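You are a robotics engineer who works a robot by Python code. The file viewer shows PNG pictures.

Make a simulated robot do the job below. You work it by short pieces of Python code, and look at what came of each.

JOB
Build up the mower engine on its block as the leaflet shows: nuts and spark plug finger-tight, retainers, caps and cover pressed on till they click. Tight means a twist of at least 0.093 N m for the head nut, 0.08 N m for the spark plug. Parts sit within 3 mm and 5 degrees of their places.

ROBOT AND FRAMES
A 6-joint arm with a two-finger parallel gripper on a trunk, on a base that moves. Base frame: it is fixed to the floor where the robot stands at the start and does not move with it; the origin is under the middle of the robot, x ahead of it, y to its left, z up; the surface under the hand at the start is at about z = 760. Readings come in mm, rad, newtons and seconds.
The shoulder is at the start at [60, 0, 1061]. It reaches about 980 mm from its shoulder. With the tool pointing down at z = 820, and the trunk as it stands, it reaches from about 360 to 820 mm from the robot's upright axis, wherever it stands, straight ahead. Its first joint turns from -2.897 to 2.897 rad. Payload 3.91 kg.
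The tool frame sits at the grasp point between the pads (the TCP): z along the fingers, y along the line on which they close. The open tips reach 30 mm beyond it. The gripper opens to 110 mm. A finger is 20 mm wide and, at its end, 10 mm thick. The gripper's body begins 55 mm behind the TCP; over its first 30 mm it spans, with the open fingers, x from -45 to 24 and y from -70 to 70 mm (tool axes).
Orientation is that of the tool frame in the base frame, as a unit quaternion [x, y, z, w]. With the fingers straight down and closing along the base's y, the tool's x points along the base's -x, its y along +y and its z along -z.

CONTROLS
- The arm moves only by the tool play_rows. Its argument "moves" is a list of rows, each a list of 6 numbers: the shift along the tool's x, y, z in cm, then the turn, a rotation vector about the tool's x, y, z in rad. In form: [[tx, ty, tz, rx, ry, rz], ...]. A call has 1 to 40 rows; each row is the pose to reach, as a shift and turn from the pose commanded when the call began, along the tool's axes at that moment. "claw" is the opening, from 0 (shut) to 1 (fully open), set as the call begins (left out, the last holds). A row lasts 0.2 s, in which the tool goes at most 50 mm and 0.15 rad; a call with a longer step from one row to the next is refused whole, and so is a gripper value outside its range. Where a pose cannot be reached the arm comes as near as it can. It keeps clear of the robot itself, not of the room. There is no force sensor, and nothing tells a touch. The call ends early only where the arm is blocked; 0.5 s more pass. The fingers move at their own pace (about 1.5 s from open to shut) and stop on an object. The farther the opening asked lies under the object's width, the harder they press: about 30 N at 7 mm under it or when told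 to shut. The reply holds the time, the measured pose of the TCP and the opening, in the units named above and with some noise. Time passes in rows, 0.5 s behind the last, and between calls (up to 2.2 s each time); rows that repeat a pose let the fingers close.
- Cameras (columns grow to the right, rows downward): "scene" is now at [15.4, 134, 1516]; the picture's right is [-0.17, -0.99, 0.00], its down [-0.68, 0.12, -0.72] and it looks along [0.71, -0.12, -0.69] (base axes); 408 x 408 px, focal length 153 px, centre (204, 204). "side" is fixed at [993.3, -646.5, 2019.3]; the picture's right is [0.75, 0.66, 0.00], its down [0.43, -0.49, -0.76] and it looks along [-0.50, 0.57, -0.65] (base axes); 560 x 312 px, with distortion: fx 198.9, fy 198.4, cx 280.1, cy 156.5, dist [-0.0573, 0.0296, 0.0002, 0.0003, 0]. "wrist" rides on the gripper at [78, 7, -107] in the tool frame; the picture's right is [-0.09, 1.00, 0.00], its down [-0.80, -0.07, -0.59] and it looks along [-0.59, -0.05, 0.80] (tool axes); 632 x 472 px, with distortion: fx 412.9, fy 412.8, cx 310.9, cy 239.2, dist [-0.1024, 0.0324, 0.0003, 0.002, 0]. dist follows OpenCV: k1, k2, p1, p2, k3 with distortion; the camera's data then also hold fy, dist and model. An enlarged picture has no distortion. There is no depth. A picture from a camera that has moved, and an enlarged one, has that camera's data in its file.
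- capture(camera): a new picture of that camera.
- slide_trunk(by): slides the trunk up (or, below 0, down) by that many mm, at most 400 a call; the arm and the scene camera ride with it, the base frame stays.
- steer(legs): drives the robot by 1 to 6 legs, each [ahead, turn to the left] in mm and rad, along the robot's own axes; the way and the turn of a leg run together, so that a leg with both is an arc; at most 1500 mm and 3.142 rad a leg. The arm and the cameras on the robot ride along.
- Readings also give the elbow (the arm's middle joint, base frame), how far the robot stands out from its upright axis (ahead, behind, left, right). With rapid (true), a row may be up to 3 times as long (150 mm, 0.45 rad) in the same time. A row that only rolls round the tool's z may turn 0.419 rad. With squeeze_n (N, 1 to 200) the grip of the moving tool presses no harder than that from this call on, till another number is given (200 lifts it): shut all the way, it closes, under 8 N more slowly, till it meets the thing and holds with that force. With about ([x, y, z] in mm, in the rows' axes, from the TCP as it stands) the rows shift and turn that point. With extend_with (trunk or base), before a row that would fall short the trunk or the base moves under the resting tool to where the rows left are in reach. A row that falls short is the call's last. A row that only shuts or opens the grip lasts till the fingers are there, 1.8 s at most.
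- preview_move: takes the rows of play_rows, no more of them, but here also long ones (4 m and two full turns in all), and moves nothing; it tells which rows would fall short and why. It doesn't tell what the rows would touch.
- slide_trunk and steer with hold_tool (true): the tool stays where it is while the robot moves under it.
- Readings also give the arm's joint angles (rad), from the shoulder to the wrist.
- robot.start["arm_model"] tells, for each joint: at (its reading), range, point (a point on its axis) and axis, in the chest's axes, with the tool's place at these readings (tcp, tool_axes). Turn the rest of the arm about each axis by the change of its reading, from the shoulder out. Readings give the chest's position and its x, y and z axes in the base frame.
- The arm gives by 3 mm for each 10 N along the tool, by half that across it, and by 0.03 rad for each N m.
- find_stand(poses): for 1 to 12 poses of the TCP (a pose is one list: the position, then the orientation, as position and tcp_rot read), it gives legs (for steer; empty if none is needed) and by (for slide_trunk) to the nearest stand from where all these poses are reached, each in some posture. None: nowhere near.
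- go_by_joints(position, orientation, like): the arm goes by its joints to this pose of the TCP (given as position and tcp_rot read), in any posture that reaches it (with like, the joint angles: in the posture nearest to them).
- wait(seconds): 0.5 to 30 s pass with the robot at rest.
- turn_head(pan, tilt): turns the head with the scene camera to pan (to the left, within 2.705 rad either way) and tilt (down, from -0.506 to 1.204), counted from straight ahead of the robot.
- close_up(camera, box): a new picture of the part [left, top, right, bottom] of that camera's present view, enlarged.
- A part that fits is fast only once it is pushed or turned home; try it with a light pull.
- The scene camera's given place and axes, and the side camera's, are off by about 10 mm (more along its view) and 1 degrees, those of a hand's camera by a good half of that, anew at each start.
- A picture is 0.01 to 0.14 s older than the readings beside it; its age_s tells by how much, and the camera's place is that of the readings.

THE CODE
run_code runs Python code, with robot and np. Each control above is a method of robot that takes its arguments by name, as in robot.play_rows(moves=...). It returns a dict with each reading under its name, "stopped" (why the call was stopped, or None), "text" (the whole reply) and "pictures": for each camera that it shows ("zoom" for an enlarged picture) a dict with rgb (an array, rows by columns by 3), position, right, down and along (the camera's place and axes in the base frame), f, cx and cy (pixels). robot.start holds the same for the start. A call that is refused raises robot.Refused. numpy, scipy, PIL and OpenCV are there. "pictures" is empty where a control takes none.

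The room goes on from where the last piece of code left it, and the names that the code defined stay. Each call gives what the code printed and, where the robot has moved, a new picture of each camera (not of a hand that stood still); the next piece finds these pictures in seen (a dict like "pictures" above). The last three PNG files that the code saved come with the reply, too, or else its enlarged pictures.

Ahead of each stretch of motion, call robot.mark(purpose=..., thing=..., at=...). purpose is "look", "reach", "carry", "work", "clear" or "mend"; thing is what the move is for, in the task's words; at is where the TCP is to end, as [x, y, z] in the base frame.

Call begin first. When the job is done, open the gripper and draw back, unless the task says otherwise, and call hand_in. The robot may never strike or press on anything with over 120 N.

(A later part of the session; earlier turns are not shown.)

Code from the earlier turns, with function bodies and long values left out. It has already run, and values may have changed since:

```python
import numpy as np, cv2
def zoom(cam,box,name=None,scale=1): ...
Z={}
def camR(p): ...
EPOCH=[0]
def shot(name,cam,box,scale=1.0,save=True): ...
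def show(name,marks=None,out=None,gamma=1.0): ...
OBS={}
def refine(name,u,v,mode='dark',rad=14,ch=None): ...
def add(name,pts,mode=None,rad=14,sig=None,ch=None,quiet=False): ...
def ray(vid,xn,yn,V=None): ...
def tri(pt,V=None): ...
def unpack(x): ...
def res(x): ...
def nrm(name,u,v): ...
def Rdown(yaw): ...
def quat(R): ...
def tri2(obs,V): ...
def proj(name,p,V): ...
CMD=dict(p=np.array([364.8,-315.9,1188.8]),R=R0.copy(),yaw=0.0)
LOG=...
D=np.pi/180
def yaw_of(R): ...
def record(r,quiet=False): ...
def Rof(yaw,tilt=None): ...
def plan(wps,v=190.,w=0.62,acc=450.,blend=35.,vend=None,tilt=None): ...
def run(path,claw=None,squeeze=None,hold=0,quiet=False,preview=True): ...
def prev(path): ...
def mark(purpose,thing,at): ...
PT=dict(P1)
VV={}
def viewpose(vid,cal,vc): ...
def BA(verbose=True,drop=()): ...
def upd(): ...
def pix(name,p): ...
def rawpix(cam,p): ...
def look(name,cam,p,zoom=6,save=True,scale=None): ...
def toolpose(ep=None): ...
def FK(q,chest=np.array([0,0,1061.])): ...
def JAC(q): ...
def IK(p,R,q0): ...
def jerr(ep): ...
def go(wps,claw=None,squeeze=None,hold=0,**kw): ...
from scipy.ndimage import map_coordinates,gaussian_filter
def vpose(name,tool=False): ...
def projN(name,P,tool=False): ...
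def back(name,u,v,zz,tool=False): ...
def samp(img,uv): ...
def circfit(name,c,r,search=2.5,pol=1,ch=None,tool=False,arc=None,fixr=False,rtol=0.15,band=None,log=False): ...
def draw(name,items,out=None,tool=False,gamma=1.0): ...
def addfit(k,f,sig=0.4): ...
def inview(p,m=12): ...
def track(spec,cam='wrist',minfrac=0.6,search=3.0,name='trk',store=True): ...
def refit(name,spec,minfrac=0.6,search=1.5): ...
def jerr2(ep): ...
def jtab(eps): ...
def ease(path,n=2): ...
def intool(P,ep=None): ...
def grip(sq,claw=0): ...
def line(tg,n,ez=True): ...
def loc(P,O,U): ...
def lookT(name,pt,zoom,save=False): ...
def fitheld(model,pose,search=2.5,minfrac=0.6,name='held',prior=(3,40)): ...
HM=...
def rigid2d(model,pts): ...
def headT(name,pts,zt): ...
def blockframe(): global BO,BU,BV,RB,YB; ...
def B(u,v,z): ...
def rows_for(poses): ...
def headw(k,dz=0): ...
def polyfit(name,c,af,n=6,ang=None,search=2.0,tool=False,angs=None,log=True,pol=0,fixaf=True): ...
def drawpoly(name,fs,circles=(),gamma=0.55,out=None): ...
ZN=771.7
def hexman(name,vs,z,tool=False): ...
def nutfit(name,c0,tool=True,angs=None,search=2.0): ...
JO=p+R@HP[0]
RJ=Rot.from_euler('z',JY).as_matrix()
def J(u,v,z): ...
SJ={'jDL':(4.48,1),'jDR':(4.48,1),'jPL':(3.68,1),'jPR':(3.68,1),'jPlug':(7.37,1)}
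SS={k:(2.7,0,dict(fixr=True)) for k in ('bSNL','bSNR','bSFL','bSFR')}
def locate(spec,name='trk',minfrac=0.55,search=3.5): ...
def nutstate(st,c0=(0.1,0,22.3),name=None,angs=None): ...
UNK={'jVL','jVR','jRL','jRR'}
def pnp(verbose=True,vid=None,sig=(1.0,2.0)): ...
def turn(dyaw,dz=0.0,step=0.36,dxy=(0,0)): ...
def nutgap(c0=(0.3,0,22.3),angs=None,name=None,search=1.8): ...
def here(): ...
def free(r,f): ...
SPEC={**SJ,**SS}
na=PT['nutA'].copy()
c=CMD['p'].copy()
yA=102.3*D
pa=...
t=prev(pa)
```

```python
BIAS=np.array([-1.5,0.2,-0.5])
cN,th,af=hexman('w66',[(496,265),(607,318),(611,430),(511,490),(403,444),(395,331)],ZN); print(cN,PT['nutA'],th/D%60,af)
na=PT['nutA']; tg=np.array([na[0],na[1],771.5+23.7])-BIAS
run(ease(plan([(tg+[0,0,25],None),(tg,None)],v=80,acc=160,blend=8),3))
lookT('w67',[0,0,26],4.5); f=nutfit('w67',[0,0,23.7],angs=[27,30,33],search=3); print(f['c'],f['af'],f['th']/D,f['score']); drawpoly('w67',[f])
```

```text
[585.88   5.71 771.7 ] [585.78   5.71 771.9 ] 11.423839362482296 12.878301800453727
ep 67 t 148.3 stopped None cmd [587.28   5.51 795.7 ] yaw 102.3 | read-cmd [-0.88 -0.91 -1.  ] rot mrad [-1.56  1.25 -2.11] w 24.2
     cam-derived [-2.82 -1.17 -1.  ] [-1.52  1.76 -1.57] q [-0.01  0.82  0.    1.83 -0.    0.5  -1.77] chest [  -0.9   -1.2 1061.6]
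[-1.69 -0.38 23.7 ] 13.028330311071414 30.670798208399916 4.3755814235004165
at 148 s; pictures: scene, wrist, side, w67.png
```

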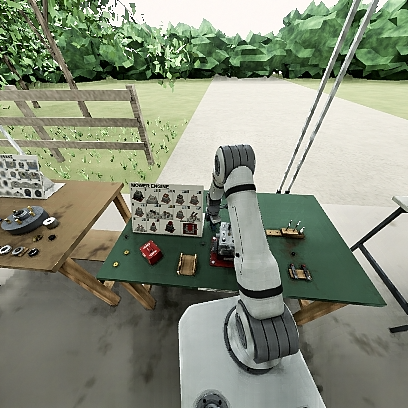

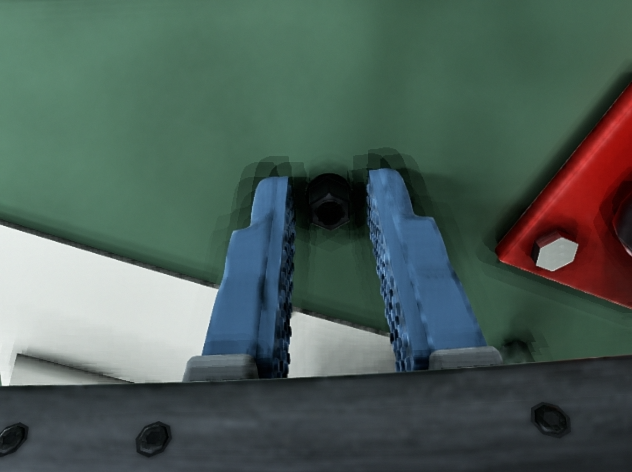

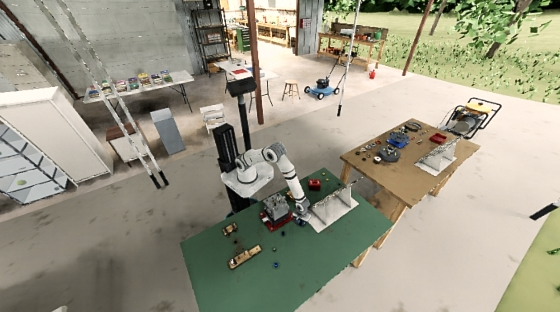

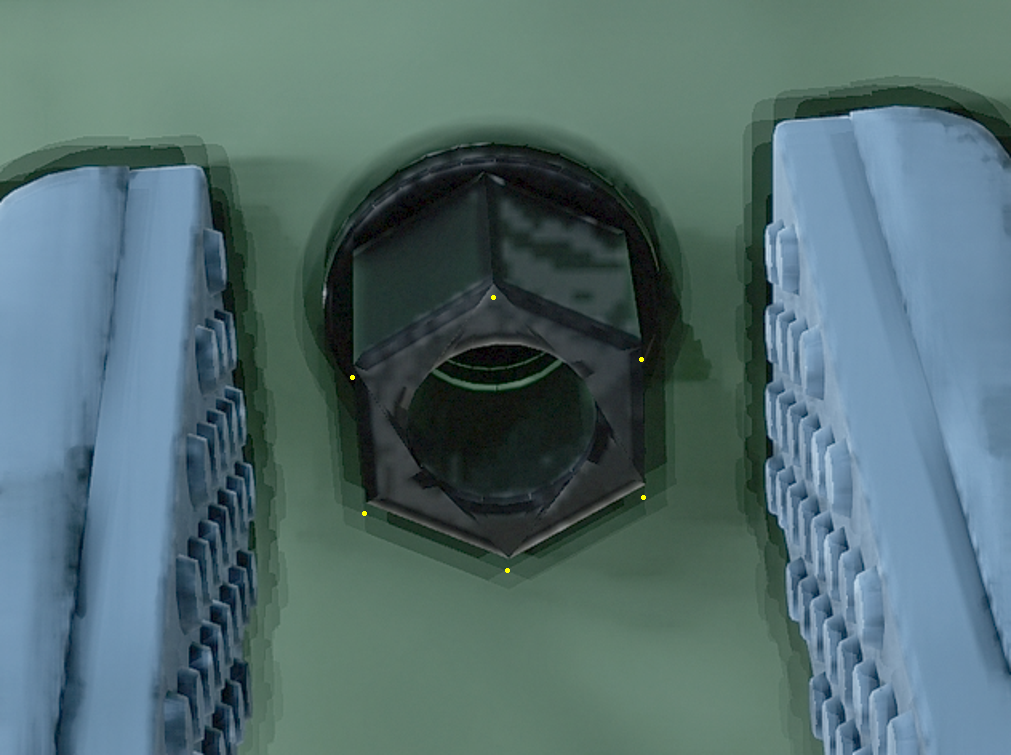

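```python
def polyfit(name,c,af,n=6,ang=None,search=2.0,tool=False,angs=None,log=True,pol=0,fixaf=True,bore=4.36):
    z=Z[name]; a=z['rgb'].astype(float); c=np.array(c,float)
    if log: a=60*np.log(a+8)
    ims=[gaussian_filter(a[...,i],0.9) for i in range(3)]
    mmpp=np.linalg.norm(c-vpose(name,tool)['pos'])/z['f']; e=max(1.3*mmpp,0.1)
    side=af*np.tan(np.pi/n); ss=np.linspace(-0.4,0.4,9)*side
    tb=np.linspace(0,2*np.pi,36,endpoint=False); UB=np.stack([np.cos(tb),np.sin(tb),0*tb],-1)
    def pts(th,a2):
        t=th+np.arange(n)*2*np.pi/n; N=np.stack([np.cos(t),np.sin(t),0*t],-1); T=np.stack([-np.sin(t),np.cos(t),0*t],-1)
        P_=(N[:,None]*a2/2+T[:,None]*ss[None,:,None]).reshape(-1,3); N=np.repeat(N,len(ss),0)
        if bore: P_=np.vstack([P_,UB*bore*a2/af]); N=np.vstack([N,UB])
        return P_,N
    def score(cc,th,a2):
        P_,N=pts(th,a2); u1=projN(name,cc+P_+e*N,tool); u0=projN(name,cc+P_-e*N,tool)
        g=np.sqrt(sum((samp(im,u1)-samp(im,u0))**2 for im in ims)/3); return (g**0.7).mean(-1)
    gs=np.arange(-search,search+1e-6,max(e,search/20)); X,Y=np.meshgrid(gs,gs); off=np.stack([X,Y,0*X],-1).reshape(-1,1,3)
    best=(-1,)
    for th in (np.arange(0,360/n,2.5)*D if angs is None else np.array(angs)*D):
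        s=score(c+off,th,af); i=s.argmax()
        if s[i]>best[0]: best=(s[i],c+off[i,0],th)
    from scipy.optimize import minimize
    x0=np.array([best[1][0],best[1][1],best[2]*af/2,af])
    o=minimize(lambda x:-score(np.array([x[0],x[1],c[2]]),x[2]/(af/2),af if fixaf else x[3]),x0,method='Nelder-Mead',options=dict(initial_simplex=np.vstack([x0,x0+0.12*np.eye(4)]),xatol=0.005,fatol=1e-3))
    x=o.x; return dict(c=np.array([x[0],x[1],c[2]]),th=x[2]/(af/2),af=af if fixaf else x[3],n=n,score=-o.fun,name=name,tool=tool,r=af/2)
f=nutfit('w67',[0,0,23.7],angs=[27,30,33],search=3); print(f['c'],f['af'],f['th']/D,f['score'])
r=grip(20); assert 12<r['width']<13.2
st=PT['bSFR']; c=CMD['p'].copy(); yS=154*D; tg=np.array([st[0],st[1],st[2]+23.3+11.7+4])-BIAS
mark('carry','second head nut',tg)
pa=ease(plan([([c[0],c[1]-8,900],None),([c[0]-20,c[1]-30,1030],CMD['yaw']+8*D),([tg[0],tg[1],1030],yS),(tg,yS)],blend=[20,35,14],acc=250),3)
t=prev(pa); print(len(pa),t); assert 'every row' in t
run(pa,hold=1)
SPEC.pop('bSNL',None); SP2={k:v for k,v in SPEC.items() if k!='bSFR'}
locate(SP2,name='trk')
lookT('w69',[0,0,30],3.5); f=nutfit('w69',[-0.5,0,23.3],angs=[27,30,33],search=1.5); print(f['c'],f['af'],f['th']/D,f['score'])
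print('stud in tool',intool(st)); drawpoly('w69',[f],[(st,2.7),(st-[0,0,1.3],4),(PT['jSFR'],4.77)])
```

```text
[-1.05 -0.31 23.7 ] 13.051073205451178 30.070786753139746 8.827062014140957
ep 68 t 149.5 stopped None cmd [587.28   5.51 795.7 ] yaw 102.3 | read-cmd [-0.58 -0.91 -1.4 ] rot mrad [-1.56  1.25 -2.11] w 12.6
     cam-derived [-2.49 -1.09 -1.41] [-1.67  2.23 -1.31] q [-0.01  0.82  0.    1.83 -0.    0.5  -1.77] chest [  -0.8   -1.2 1061.6]
20 every row is in reach
ep 69 t 153.8 stopped None cmd [ 435.78 -104.41  979.71] yaw 154.0 | read-cmd [ 0.32 -0.39 -1.41] rot mrad [-1.05  4.35 -2.21] w 12.5
     cam-derived [-1.9  -0.1  -1.58] [-0.55  5.32 -0.7 ] q [ 0.27  0.22  0.    2.22 -0.    0.7  -2.96] chest [  -0.9   -1.2 1061.6]
   jDL d [-4.14  2.69] r 5.31 frac 0.31 rms 0.057 g 26 REJECT
   jDR d [-1.15 -0.5 ] r 4.47 frac 0.57 rms 0.045 g 34 
   jPL d [-0.94 -0.3 ] r 3.66 frac 0.82 rms 0.037 g 28 
   jPR d [-0.91 -0.35] r 3.68 frac 0.82 rms 0.043 g 28 
   jPlug d [-3.84  2.88] r 6.14 frac 0.14 rms 0.052 g 2 REJECT
   bSNR d [ 3.58 -1.55] r 2.70 frac 0.33 rms 0.065 g 30 REJECT
   bSFL d [-0.98 -0.17] r 2.70 frac 0.90 rms 0.030 g 51 
   jRR d [-1.7  -1.82] r 2.79 frac 0.14 rms 0.048 g 6 REJECT
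   jRL d [-1.51  0.49] r 2.00 frac 0.74 rms 0.027 g 29 
   jVR d [1.88 0.01] r 2.09 frac 0.17 rms 0.040 g 60 REJECT
   jVL d [-1.09 -0.25] r 2.04 frac 0.57 rms 0.021 g 101 
pnp {'jDR': 0.3, 'jPL': 0.2, 'jPR': 0.4, 'bSFL': 0.0}
   true-cmd [-1.16  0.45 -2.03] rot [-0.28  4.76 -1.55]
[-0.92 -0.06 23.3 ] 13.042104141910755 31.03698741637611 9.754985395217671
stud in tool [-0.04  0.29 37.48]
at 154 s; pictures: scene, wrist, side, trk.png, w69.png
```

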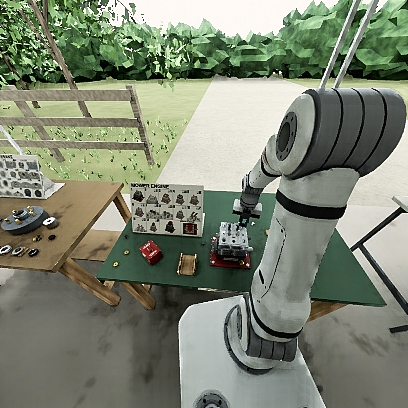

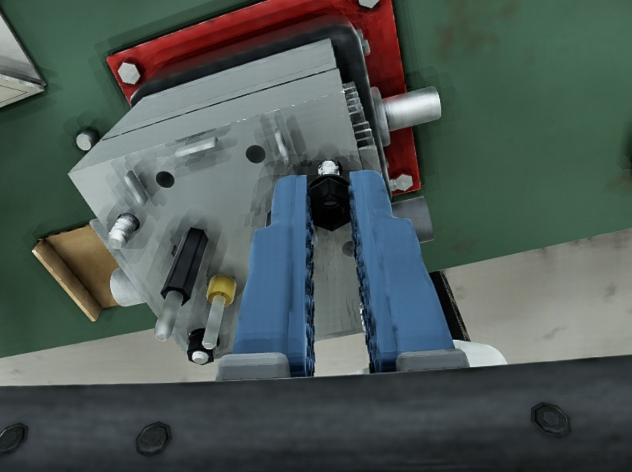

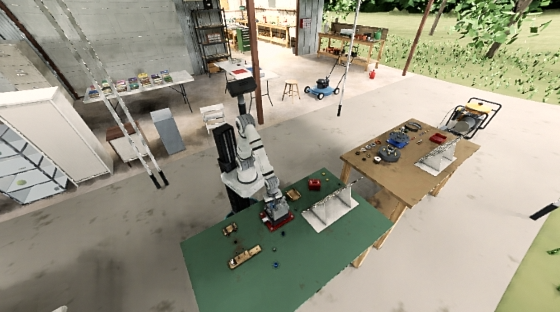

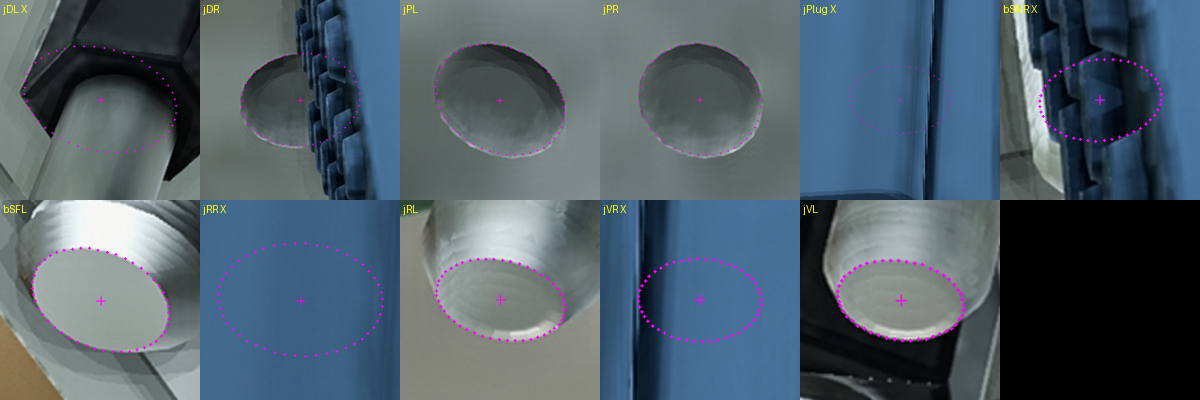

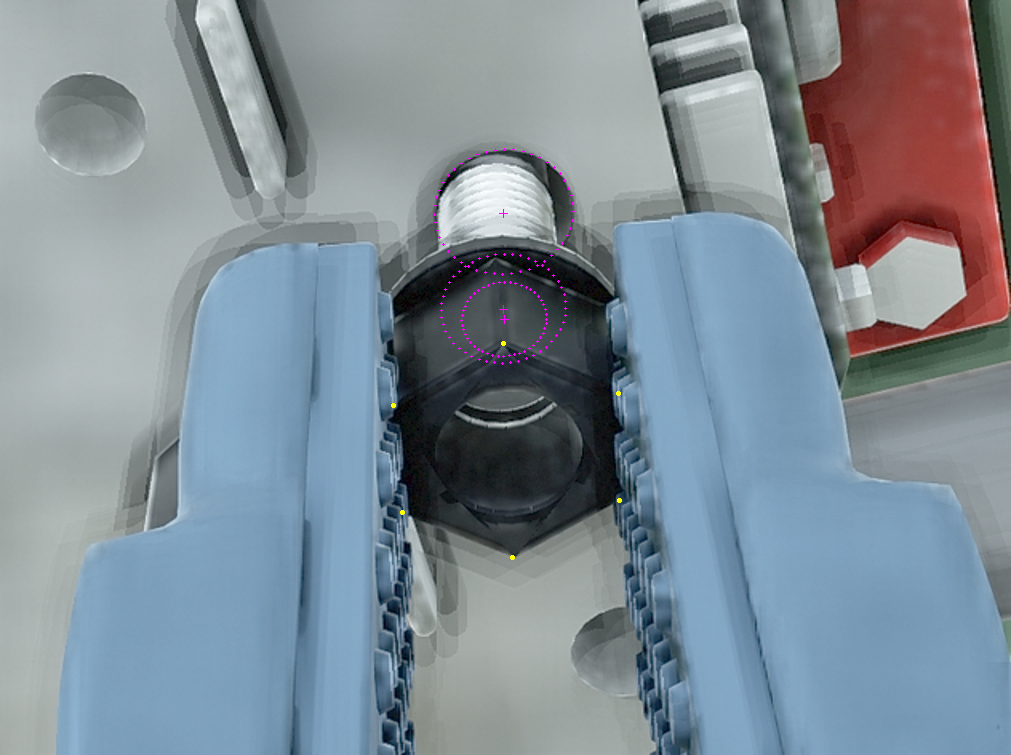

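```python
c=CMD['p'].copy(); y,tl=CMD['yaw'],CMD['tilt']; dxy=np.array([0.8,-0.55,0]); zf=964.5-c[2]
mark('work','second head nut',[c[0],c[1],963])
run([(c+dxy*min(1,(i+1)/2)+[0,0,dz],y,tl) for i,dz in enumerate((-0.4,-1.4,-2.8,-4.4,-6.4,-9,-11.5,-13.5,zf+0.5,zf))],hold=1)
SP2={k:v for k,v in SPEC.items() if k in ('jDR','jPL','jPR','bSFL','jRL','jVL')}
locate(SP2,name=None); print(intool(st))
f,g=nutgap((-0.9,0,23.3),angs=np.arange(20,41,2.5))
```

```text
ep 70 t 156.1 stopped None cmd [ 436.58 -104.96  964.5 ] yaw 154.0 | read-cmd [-0.38  0.66  2.3 ] rot mrad [ 3.75  7.35 -2.21] w 12.5
     cam-derived [-1.92 -0.43  1.39] [ 4.6   5.96 -1.72] q [ 0.27  0.25  0.    2.23  0.    0.67 -2.96] chest [  -1.3   -0.8 1061.7]
   jDR d [-0.6  -0.59] r 4.46 frac 0.53 rms 0.041 g 28 REJECT
   jPL d [-0.58 -0.55] r 3.66 frac 0.68 rms 0.034 g 41 
   jPR d [-0.56 -0.55] r 3.68 frac 0.89 rms 0.034 g 34 
   bSFL d [-0.59 -0.46] r 2.70 frac 0.85 rms 0.028 g 48 
   jRL d [-1.08  0.1 ] r 1.99 frac 0.72 rms 0.020 g 33 
pnp {'jPL': 0.3, 'jPR': 0.1, 'bSFL': 0.2}
   true-cmd [-1.42  0.16  1.27] rot [ 4.77  5.64 -2.04]
[-0.87 -0.09 25.56]
hex [-0.58 -0.04 23.3 ] angle 29.8 score 9.7 stud top above nut top -1.99 (frac 0.82, dy -0.05)
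at 156 s; pictures: scene, wrist, side, w70n.png
```

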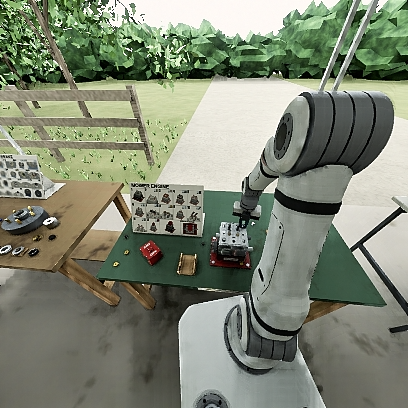

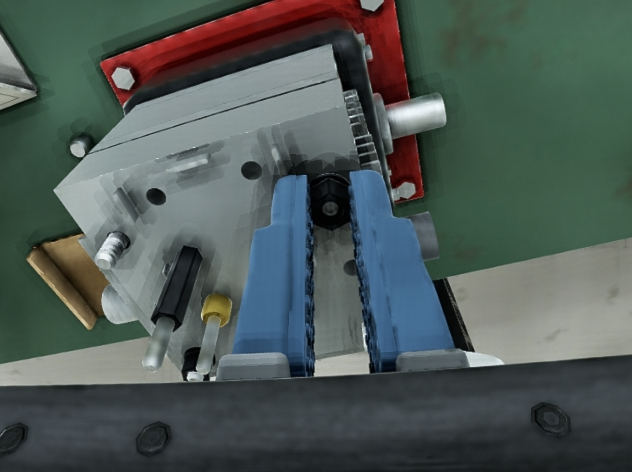

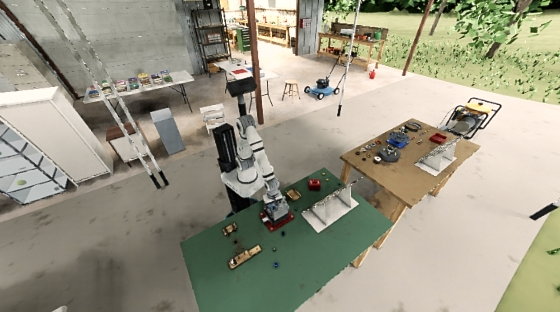

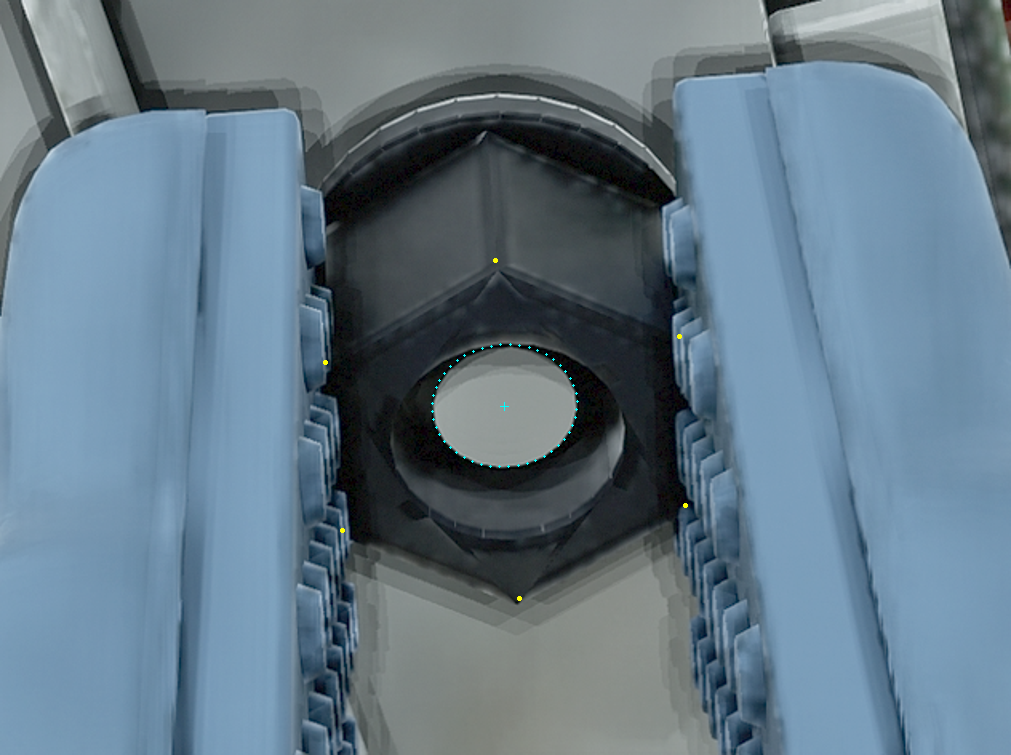

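```python
def screw(axis,dyaw,zend,off=(0,0),step=0.38,blend_in=True):
    """turn about the vertical through axis (commanded xy); off: the part's xy in the tool"""
    pa=turn(dyaw,zend-CMD['p'][2],step=step); o=np.array([off[0],off[1],0.]); c=CMD['p'].copy()
    ax=np.array([axis[0],axis[1],0.]); d0=c-(ax-Rdown(CMD['yaw'])@o); d0[2]=0; out=[]
    for i,(p_,y_,t_) in enumerate(pa):
        q=ax-Rdown(y_)@o+d0*(1-(i+1)/len(pa)); q[2]=p_[2]; out.append((q,y_,t_))
    return out
AX=st-BIAS
pa=screw(AX,-318*D,964.8,off=(-0.8,0))
try: run(pa,hold=1)
except robot.Refused as e: print('refused',e)
f,g=nutgap((-0.6,0,23.3),angs=np.arange(20,41,2.5))
locate({k:v for k,v in SPEC.items() if k not in ('bSFR',)},name=None); print(intool(st),intool(PT['jRR']))
```

```text
ep 71 t 159.7 stopped None cmd [ 436.54 -104.19  964.8 ] yaw -164.0 | read-cmd [ 0.06  1.29 -0.4 ] rot mrad [ 4.52 -3.41 -4.23] w 12.5
     cam-derived [-2.07 -0.69 -0.56] [ 3.55 -4.02 -5.23] q [0.27 0.24 0.   2.24 0.01 0.66 2.59] chest [  -0.9   -0.9 1061.6]
hex [-0.65 -0.05 23.3 ] angle 30.4 score 11.3 stud top above nut top -0.83 (frac 1.00, dy -0.02)
   jDL d [ 2.48 -0.55] r 4.45 frac 0.83 rms 0.041 g 50 
   jDR d [1.35 1.1 ] r 5.22 frac 0.16 rms 0.057 g 17 REJECT
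   jPL d [ 1.46 -1.79] r 3.41 frac 0.50 rms 0.047 g 52 REJECT
   jPR d [ 0.24 -1.37] r 3.66 frac 0.73 rms 0.042 g 33 
   jPlug d [2.14 0.71] r 7.26 frac 0.72 rms 0.047 g 63 
   bSNR d [-2.53  2.99] r 2.70 frac 0.24 rms 0.052 g 53 REJECT
   bSFL d [ 1.83 -1.38] r 2.70 frac 0.74 rms 0.038 g 79 
   jRR d [-0.22 -0.62] r 1.99 frac 0.53 rms 0.021 g 51 REJECT
   jRL d [ 0.71 -0.78] r 1.98 frac 0.56 rms 0.023 g 76 
   jVR d [1.11 0.05] r 2.00 frac 0.85 rms 0.024 g 21 
   jVL d [ 1.87 -0.45] r 2.02 frac 0.60 rms 0.028 g 31 
pnp {'jDL': 0.9, 'jPR': 2.4, 'jPlug': 1.5, 'bSFL': 0.8}
   true-cmd [-1.71 -0.07 -0.23] rot [ 4.99 -0.94 19.01]
[-0.58 -0.1  24.36] [ -0.38 -29.1  -15.42]
at 160 s; pictures: scene, wrist, side, w71n.png
```

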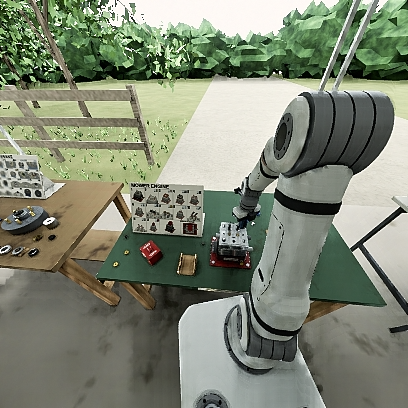

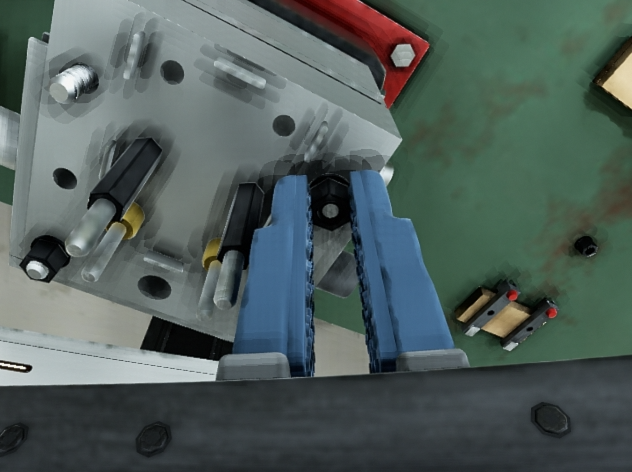

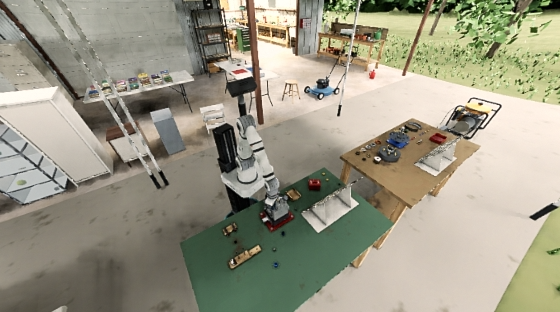

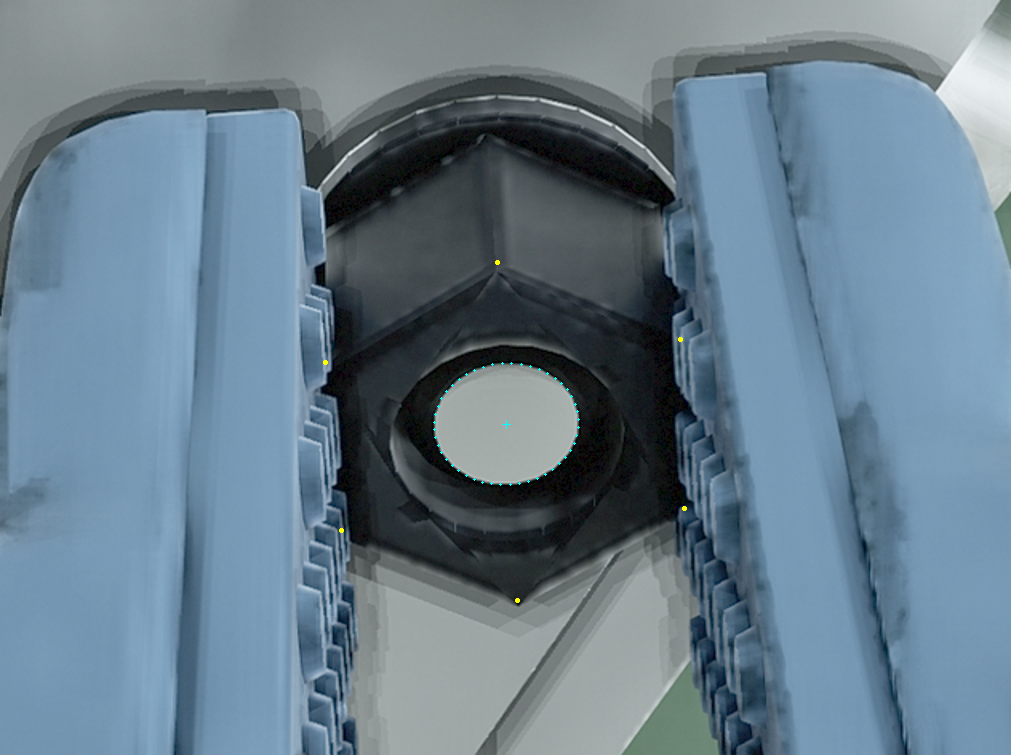

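```python
look('w71c','wrist',[339,-378,772],6,save=False); look('w71r','wrist',[265,-365,775],3.5,save=False)
def rewind(axis,away,zregrip,dyaw=300*D,opening=17.5,zup=976.0):
    c=CMD['p'].copy(); y0=CMD['yaw']; tl=CMD['tilt']; ax=np.array([axis[0],axis[1],0.]); aw=np.array([away[0],away[1],0.])
    def P(base,s,z): q=base+aw*s; q=q.copy(); q[2]=z; return q
    pa=[here(),(P(c,0,c[2]+0.4*(zup-c[2])),y0,tl),(P(c,0.8,c[2]+0.85*(zup-c[2])),y0,tl),(P(ax,3.5,zup),y0+2*D,tl)]
    n=int(np.ceil((dyaw-4*D)/0.405+1.2)); w=np.ones(n); w[0]=w[-1]=0.4; u=np.cumsum(w)/w.sum()
    pa+=[(P(ax,4,zup),y0+2*D+(dyaw-4*D)*f,tl) for f in u]
    y1=y0+dyaw
    pa+=[(P(ax,1.5,zup-1),y1,tl),(P(ax,0,zup-4),y1,tl),(P(ax,0,zregrip+0.45*(zup-4-zregrip)),y1,tl),(P(ax,0,zregrip+0.7),y1,tl),(P(ax,0,zregrip),y1,tl)]
    return run(pa,claw=opening)
awR=(J(40,-44,0)-J(25,-19,0))[:2]; awR/=np.linalg.norm(awR)
rewind(AX,awR,964.6)
f,g=nutgap((0,0,23.3),angs=np.arange(0,60,2.5),search=2.5)
```

```text
ep 72 t 164.9 stopped None cmd [ 435.78 -104.41  964.6 ] yaw 136.0 | read-cmd [0.42 1.01 0.3 ] rot mrad [ 0.    0.   -0.87] w 17.6
     cam-derived [-1.79  0.13  1.49] [ 1.35  0.26 -0.43] q [ 0.27  0.24  0.    2.24  0.    0.66 -2.65] chest [  -0.7   -1.2 1061.6]
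hex [ 0.47 -0.11 23.3 ] angle 30.1 score 12.2 stud top above nut top -0.81 (frac 1.00, dy 0.01)
at 165 s; pictures: scene, wrist, side, w72n.png
```

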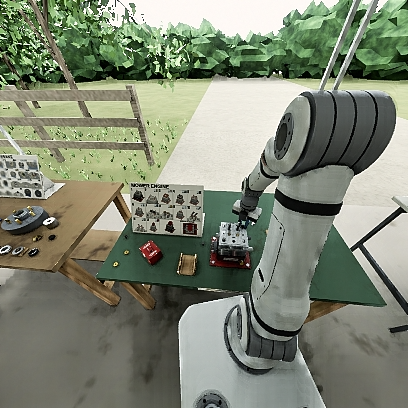

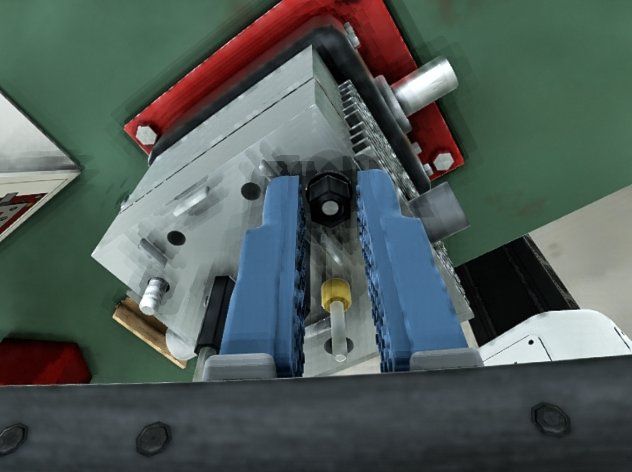

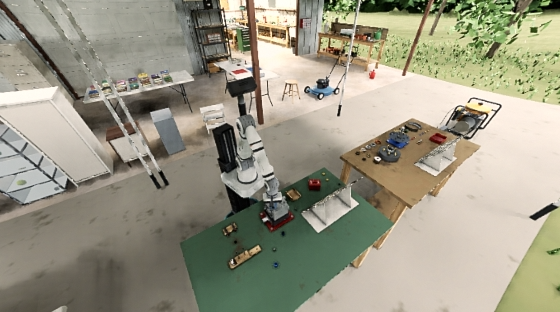

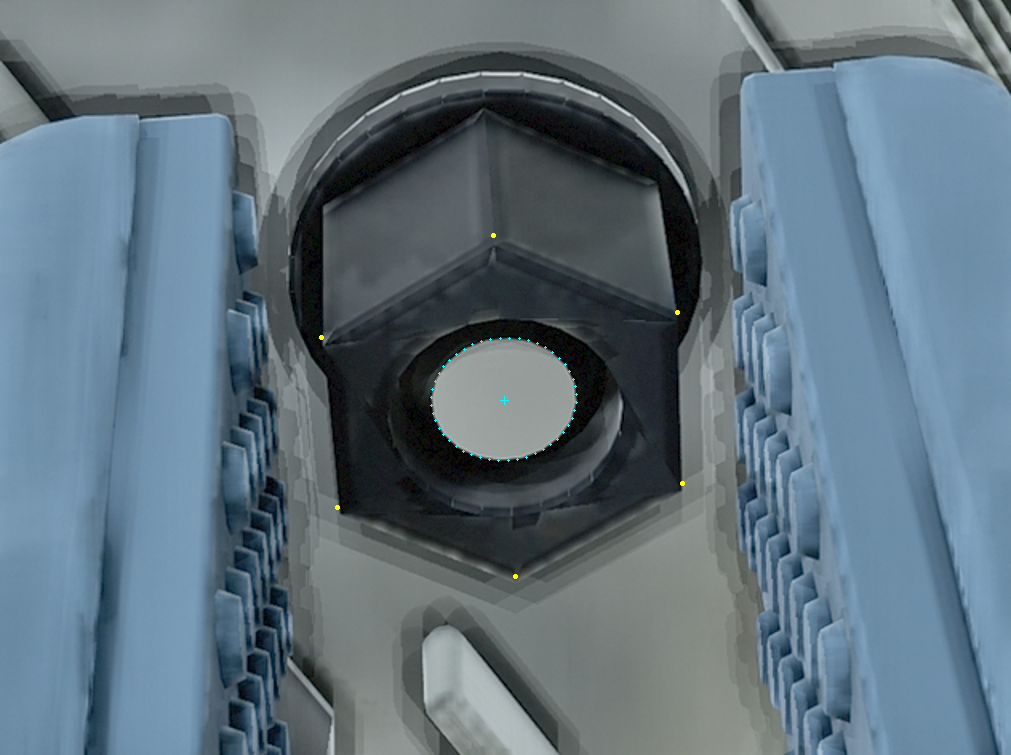

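```python
def stroke(axis,dyaw,zend,g0,sq=20,zt=23.3):
    r=run([here()]+screw(axis,dyaw,zend),claw=0,squeeze=sq,hold=1,quiet=True)
    f,g=nutgap((0,0,zt),angs=np.arange(0,60,2.5),search=2.2)
    e=LOG[EPOCH[0]]; print('  ep',EPOCH[0],'w',r['width'],'read-cmd',e['pos']-CMD['p'],'stopped',r['stopped'])
    ok=r['stopped'] is None and 12<r['width']<12.9 and abs(f['th']/D%60-30)<3.5 and abs(g-g0-abs(dyaw)/2/np.pi*1.25)<0.35
    return ok,g
def regrip_ok(zt=23.3):
    f,g=nutgap((0,0,zt),angs=np.arange(0,60,2.5),search=2.5)
    return abs(f['c'][1])<1.2 and abs(f['c'][0])<2 and abs(f['th']/D%60-30)<6
for zs,zn,zt in ((963.7,964.1,23.5),(963.2,964.1,24.3),(963.2,963.9,25.2)):
    ok,g=stroke(AX,-300*D,zs,g,zt=zt); assert ok
    rewind(AX,awR,zn); assert regrip_ok(zt+0.9)
```

```text
hex [ 0.55 -0.05 23.5 ] angle 29.4 score 9.8 stud top above nut top 0.23 (frac 0.88, dy 0.00)
  ep 73 w 12.4 read-cmd [1.02 1.01 0.1 ] stopped None
ep 74 t 174.0 stopped None cmd [ 435.78 -104.41  964.1 ] yaw 136.0 | read-cmd [ 0.82 -0.79 -0.2 ] rot mrad [-2.6  -1.1  -2.72] w 17.6
     cam-derived [-1.06 -0.52  0.4 ] [-1.14 -0.58 -2.78] q [ 0.27  0.25  0.    2.24 -0.    0.66 -2.64] chest [  -0.8   -1.2 1061.6]
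hex [-2.51 -0.28 24.4 ] angle 31.9 score 10.1 stud top above nut top -0.26 (frac 0.92, dy -0.03)
Traceback (most recent call last):
  File "code89", line 12, in <module>
    rewind(AX,awR,zn); assert regrip_ok(zt+0.9)
                              ~~~~~~~~~^^^^^^^^
AssertionError
at 174 s; pictures: scene, wrist, side, w73n.png, w74n.png
```

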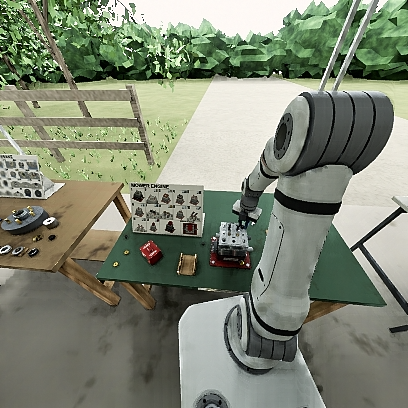

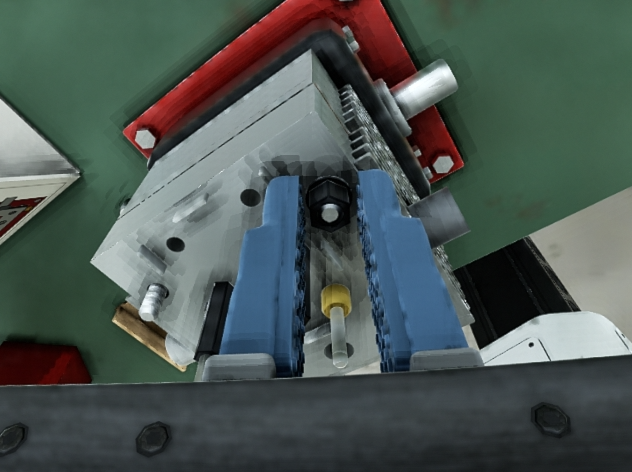

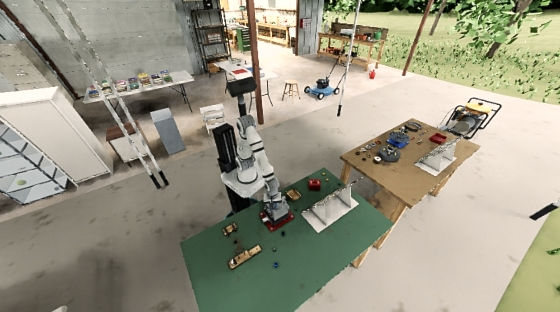

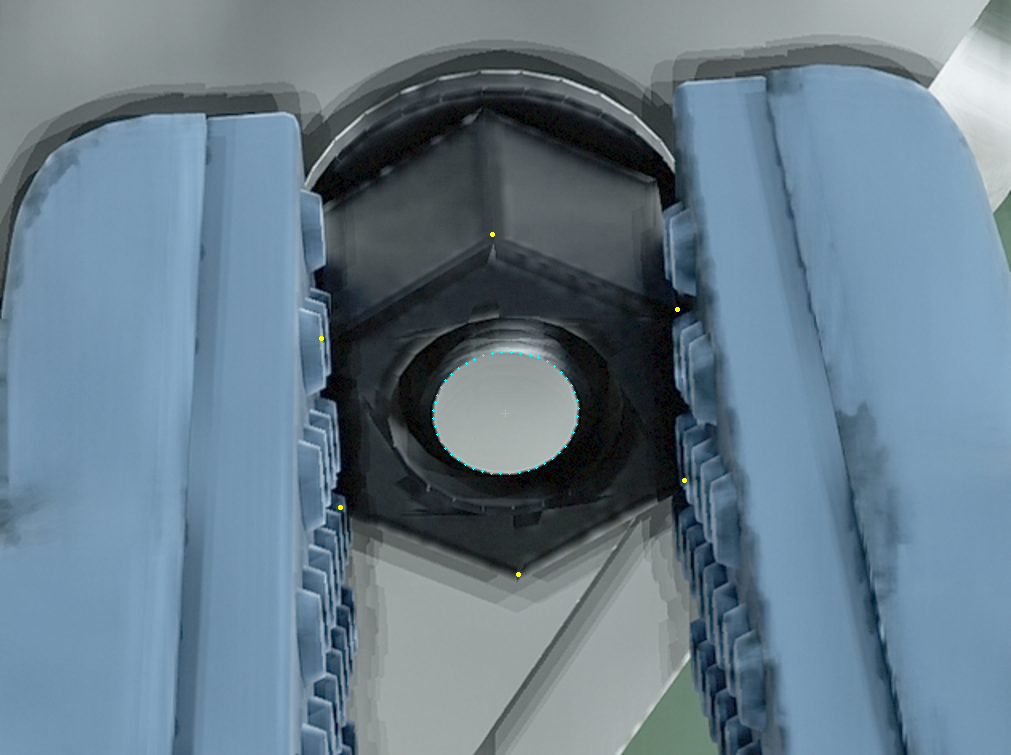

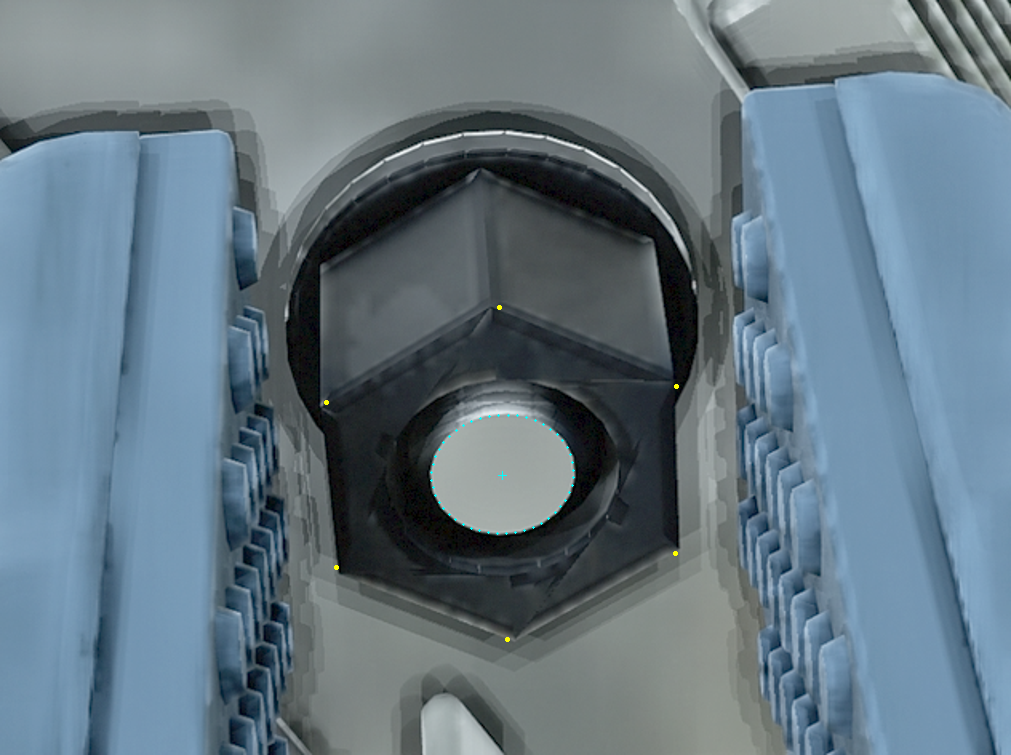

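```python
r=robot.wait(seconds=0.5); record(r)
f,g=nutgap((-1,0,24.4),angs=np.arange(20,41,2.5),search=2.5)
locate({k:v for k,v in SPEC.items() if k in ('jPL','jPR','bSFL','jVR','jPlug')},name=None); print(intool(st))
```

```text
ep 75 t 174.5 stopped None cmd [ 435.78 -104.41  964.1 ] yaw 136.0 | read-cmd [ 0.82 -0.79 -0.3 ] rot mrad [-2.6  -1.1  -2.72] w 17.6
     cam-derived [-0.95 -0.51  0.2 ] [-1.13 -0.59 -2.95] q [ 0.27  0.25  0.    2.24 -0.    0.66 -2.64] chest [  -0.8   -1.2 1061.6]
hex [-2.58 -0.24 24.4 ] angle 29.7 score 11.2 stud top above nut top -0.13 (frac 0.89, dy -0.00)
   jPL d [-0.57  1.49] r 3.68 frac 0.71 rms 0.039 g 56 
   jPR d [-0.65  1.22] r 3.71 frac 0.92 rms 0.033 g 51 
   jPlug d [-1.32  1.43] r 7.41 frac 0.64 rms 0.050 g 31 
   bSFL d [-0.73  1.87] r 2.70 frac 0.92 rms 0.024 g 65 
   jVR d [-1.3   1.38] r 2.03 frac 0.78 rms 0.038 g 30 
pnp {'jPL': 0.3, 'jPR': 0.2, 'jPlug': 0.2, 'bSFL': 0.2}
   true-cmd [-0.59 -1.12 -0.75] rot [-1.74 -0.52 -3.68]
[-1.61 -0.33 23.14]
at 174 s; pictures: scene, wrist, side, w75n.png
```

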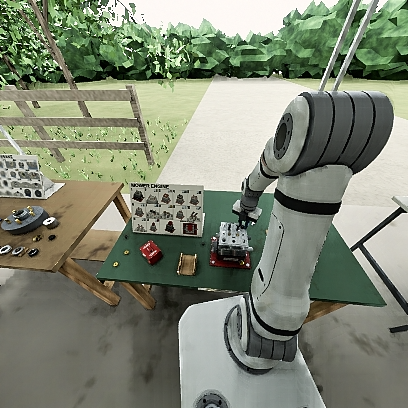

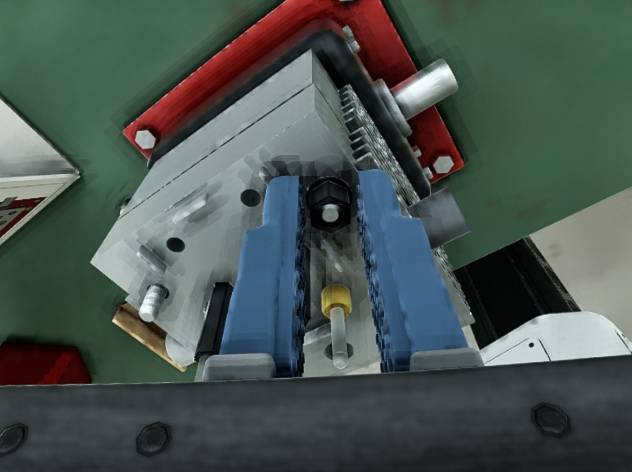

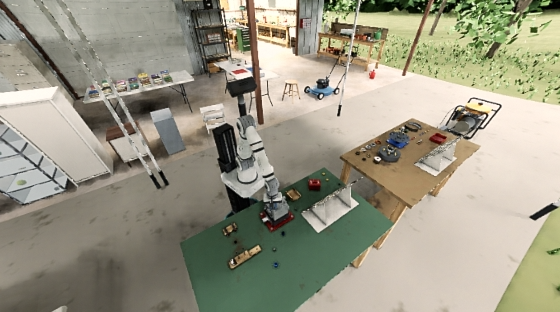

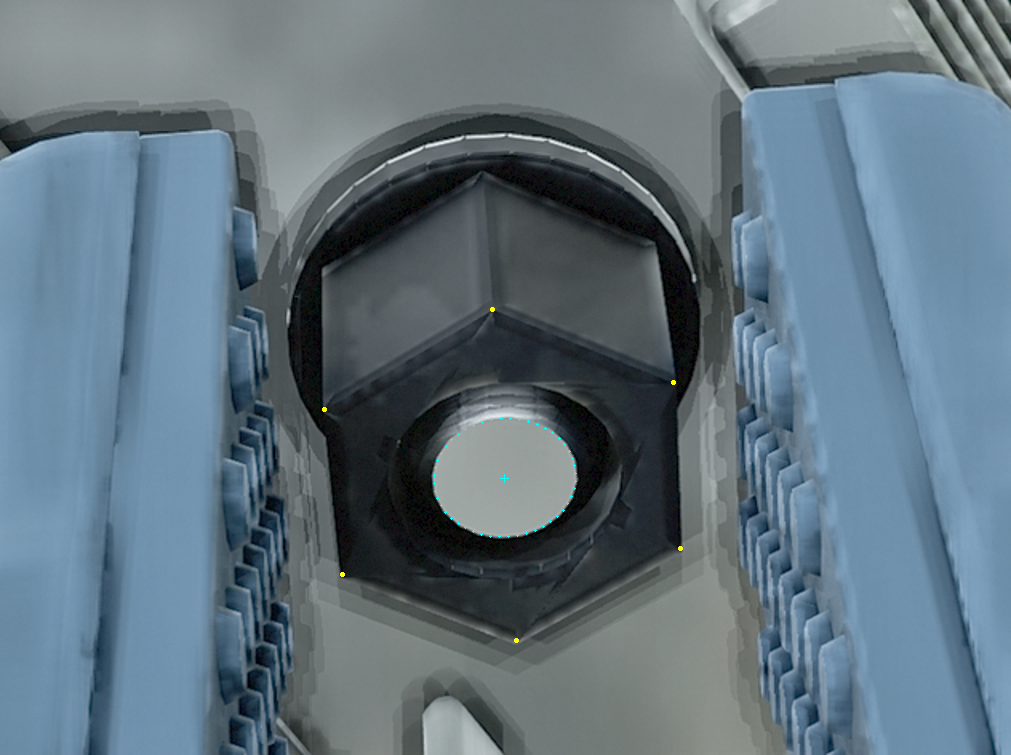

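```python
def stroke(axis,dyaw,zend,g0,sq=20,st_=None,spec=None):
    track(spec,minfrac=0.55,search=3.5,name=None); pnp(False); s=intool(st_); zt=s[2]+g0
    print('  stud in tool',s,'tips over head %.1f'%(s[2]+14.7-30))
    assert abs(s[1])<1.6 and abs(s[0])<2.5
    r=run([here()]+screw(axis,dyaw,zend,off=(s[0]*0.9,0)),claw=0,squeeze=sq,hold=1,quiet=True)
    f,g=nutgap((s[0],0,zt),angs=np.arange(0,60,2.5),search=2.0)
    e=LOG[EPOCH[0]]; print('  ep',EPOCH[0],'w',r['width'],'read-cmd',e['pos']-CMD['p'],'stopped',r['stopped'])
    ok=r['stopped'] is None and 12<r['width']<12.9 and abs(f['th']/D%60-30)<3.5 and abs(g-g0-abs(dyaw)/2/np.pi*1.25)<0.4
    return ok,g
import io,contextlib
_track=track
def track(spec,quiet=True,**kw):
    if not quiet: return _track(spec,**kw)
    with contextlib.redirect_stdout(io.StringIO()): o=_track(spec,**kw)
    return o
spR={k:v for k,v in SPEC.items() if k in ('jPL','jPR','bSFL','jVR','jPlug')}
g=0.23
for zs,zn in ((963.3,964.2),(963.3,964.0)):
    ok,g=stroke(AX,-300*D,zs,g,st_=st,spec=spR); assert ok
    rewind(AX,awR,zn)
f,g2=nutgap((0,0,25.5),angs=np.arange(20,41,2.5),search=3)
```

```text
stud in tool [-1.64 -0.34 23.14] tips over head 7.8
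hex [-0.83 -0.02 23.37] angle 31.0 score 9.6 stud top above nut top 1.28 (frac 0.96, dy -0.02)
  ep 76 w 12.5 read-cmd [-0.69  1.01 -0.5 ] stopped None
ep 77 t 183.6 stopped None cmd [ 435.78 -104.41  964.2 ] yaw 136.0 | read-cmd [ 0.62  0.41 -0.8 ] rot mrad [ 0.75  1.85 -0.87] w 17.4
     cam-derived [-2.6  -1.42 -0.15] [-1.51  2.69  0.31] q [ 0.27  0.25  0.    2.24 -0.    0.66 -2.64] chest [  -0.9   -1.2 1061.6]
  stud in tool [ 0.21 -1.76 24.08] tips over head 8.8
Traceback (most recent call last):
  File "code91", line 19, in <module>
    ok,g=stroke(AX,-300*D,zs,g,st_=st,spec=spR); assert ok
         ~~~~~~^^^^^^^^^^^^^^^^^^^^^^^^^^^^^^^^
  File "code91", line 4, in stroke
    assert abs(s[1])<1.6 and abs(s[0])<2.5
           ^^^^^^^^^^^^^^^^^^^^^^^^^^^^^^^
AssertionError
at 184 s; pictures: scene, wrist, side, w76n.png
```

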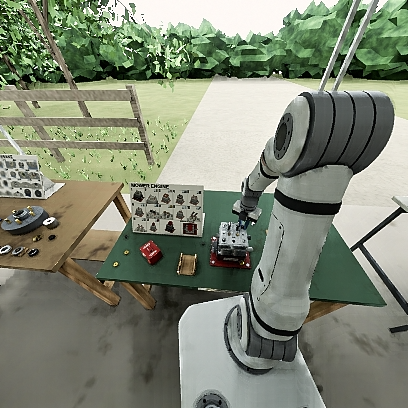

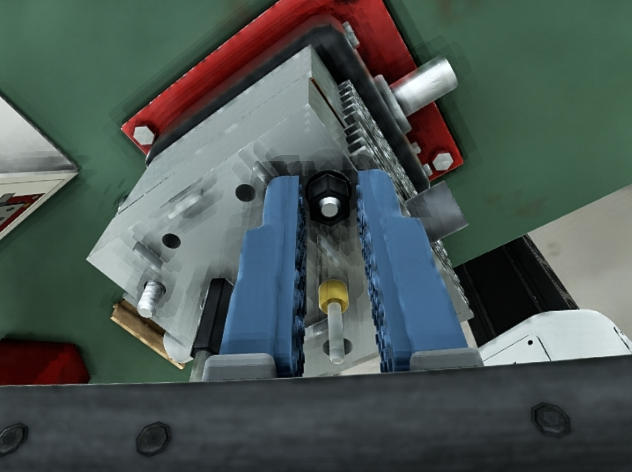

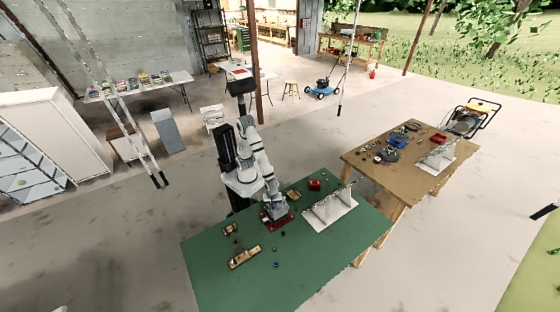

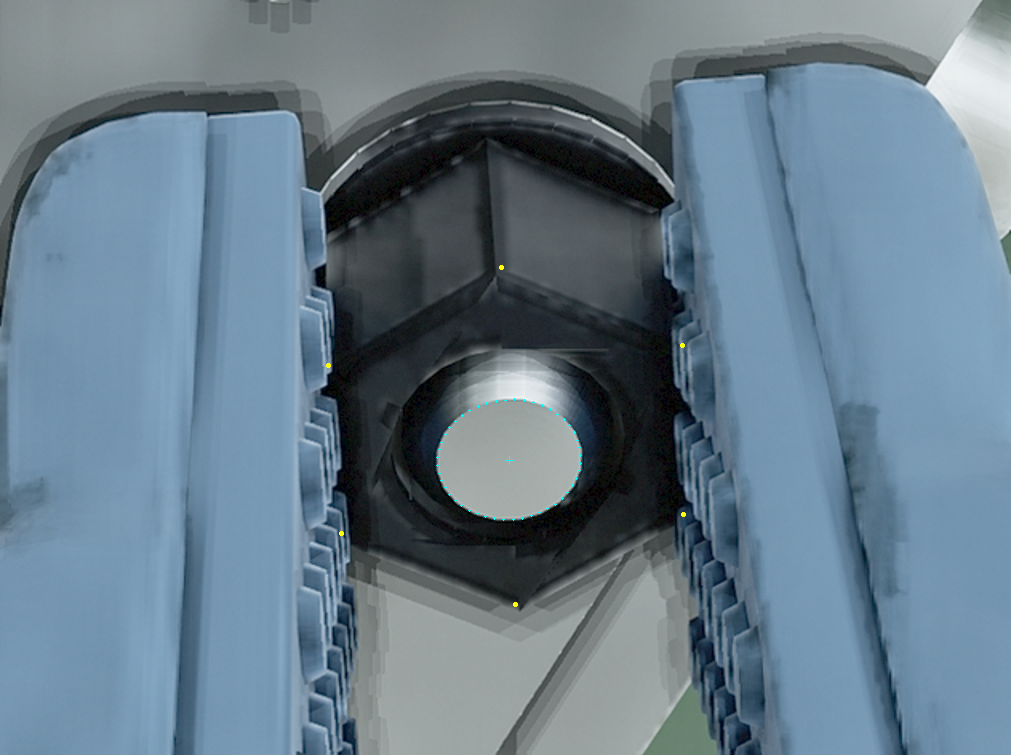

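```python
f,g2=nutgap((0,0,25.3),angs=np.arange(20,41,2.5),search=3)
def stroke(axis,dyaw,zend,g0,sq=20,st_=None,spec=None):
    track(spec,minfrac=0.55,search=3.5,name=None); pnp(False); s=intool(st_); zt=s[2]+g0
    f,_=nutgap((s[0],0,zt),angs=np.arange(15,46,2.5),search=2.5,name='tmpn'); s[:2]=f['c'][:2]
    print('  stud in tool',s,'tips over head %.1f'%(s[2]+14.7-30))
    assert abs(s[1])<2.1 and abs(s[0])<2.5 and abs(f['th']/D%60-30)<8
    r=run([here()]+screw(axis,dyaw,zend,off=(s[0]*0.8,0)),claw=0,squeeze=sq,hold=1,quiet=True)
    f,g=nutgap((s[0],0,zt),angs=np.arange(0,60,2.5),search=2.0)
    e=LOG[EPOCH[0]]; print('  ep',EPOCH[0],'w',r['width'],'read-cmd',e['pos']-CMD['p'],'stopped',r['stopped'])
    ok=r['stopped'] is None and 12<r['width']<12.9 and abs(f['th']/D%60-30)<3.5 and abs(g-g0-abs(dyaw)/2/np.pi*1.25)<0.4
    return ok,g
ok,g=stroke(AX,-300*D,963.3,g,st_=st,spec=spR); assert ok
rewind(AX,awR,964.0)
ok,g=stroke(AX,-215*D,963.3,g,sq=24,st_=st,spec=spR); print(ok)
```

```text
hex [-0.44 -0.35 25.3 ] angle 30.2 score 10.3 stud top above nut top 0.90 (frac 0.97, dy 0.00)
hex [-0.48 -0.35 25.36] angle 30.2 score 10.2 stud top above nut top 0.90 (frac 0.97, dy -0.00)
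  stud in tool [-0.48 -0.35 24.08] tips over head 8.8
hex [-0.27 -0.12 25.36] angle 29.7 score 11.3 stud top above nut top 2.41 (frac 0.78, dy 0.11)
  ep 78 w 12.4 read-cmd [-0.34 -0.49  0.6 ] stopped None
ep 79 t 192.7 stopped None cmd [ 435.78 -104.41  964.  ] yaw 136.0 | read-cmd [ 0.52 -0.89 -0.4 ] rot mrad [-0.36  4.46  0.99] w 17.3
     cam-derived [-0.71 -1.04 -0.3 ] [-0.24  2.3  -0.41] q [ 0.27  0.25  0.    2.24 -0.    0.66 -2.64] chest [  -0.9   -1.2 1061.6]
hex [-1.14 -0.33 26.49] angle 30.6 score 11.3 stud top above nut top 2.38 (frac 0.88, dy -0.05)
  stud in tool [-1.14 -0.33 24.07] tips over head 8.8
hex [-1.13 -0.17 26.49] angle 30.4 score 8.1 stud top above nut top 2.86 (frac 0.55, dy 0.17)
  ep 80 w 12.4 read-cmd [-0.1   0.12 -1.  ] stopped None
True
at 196 s; pictures: scene, wrist, side, w78n.png, tmpn.png, w80n.png
```

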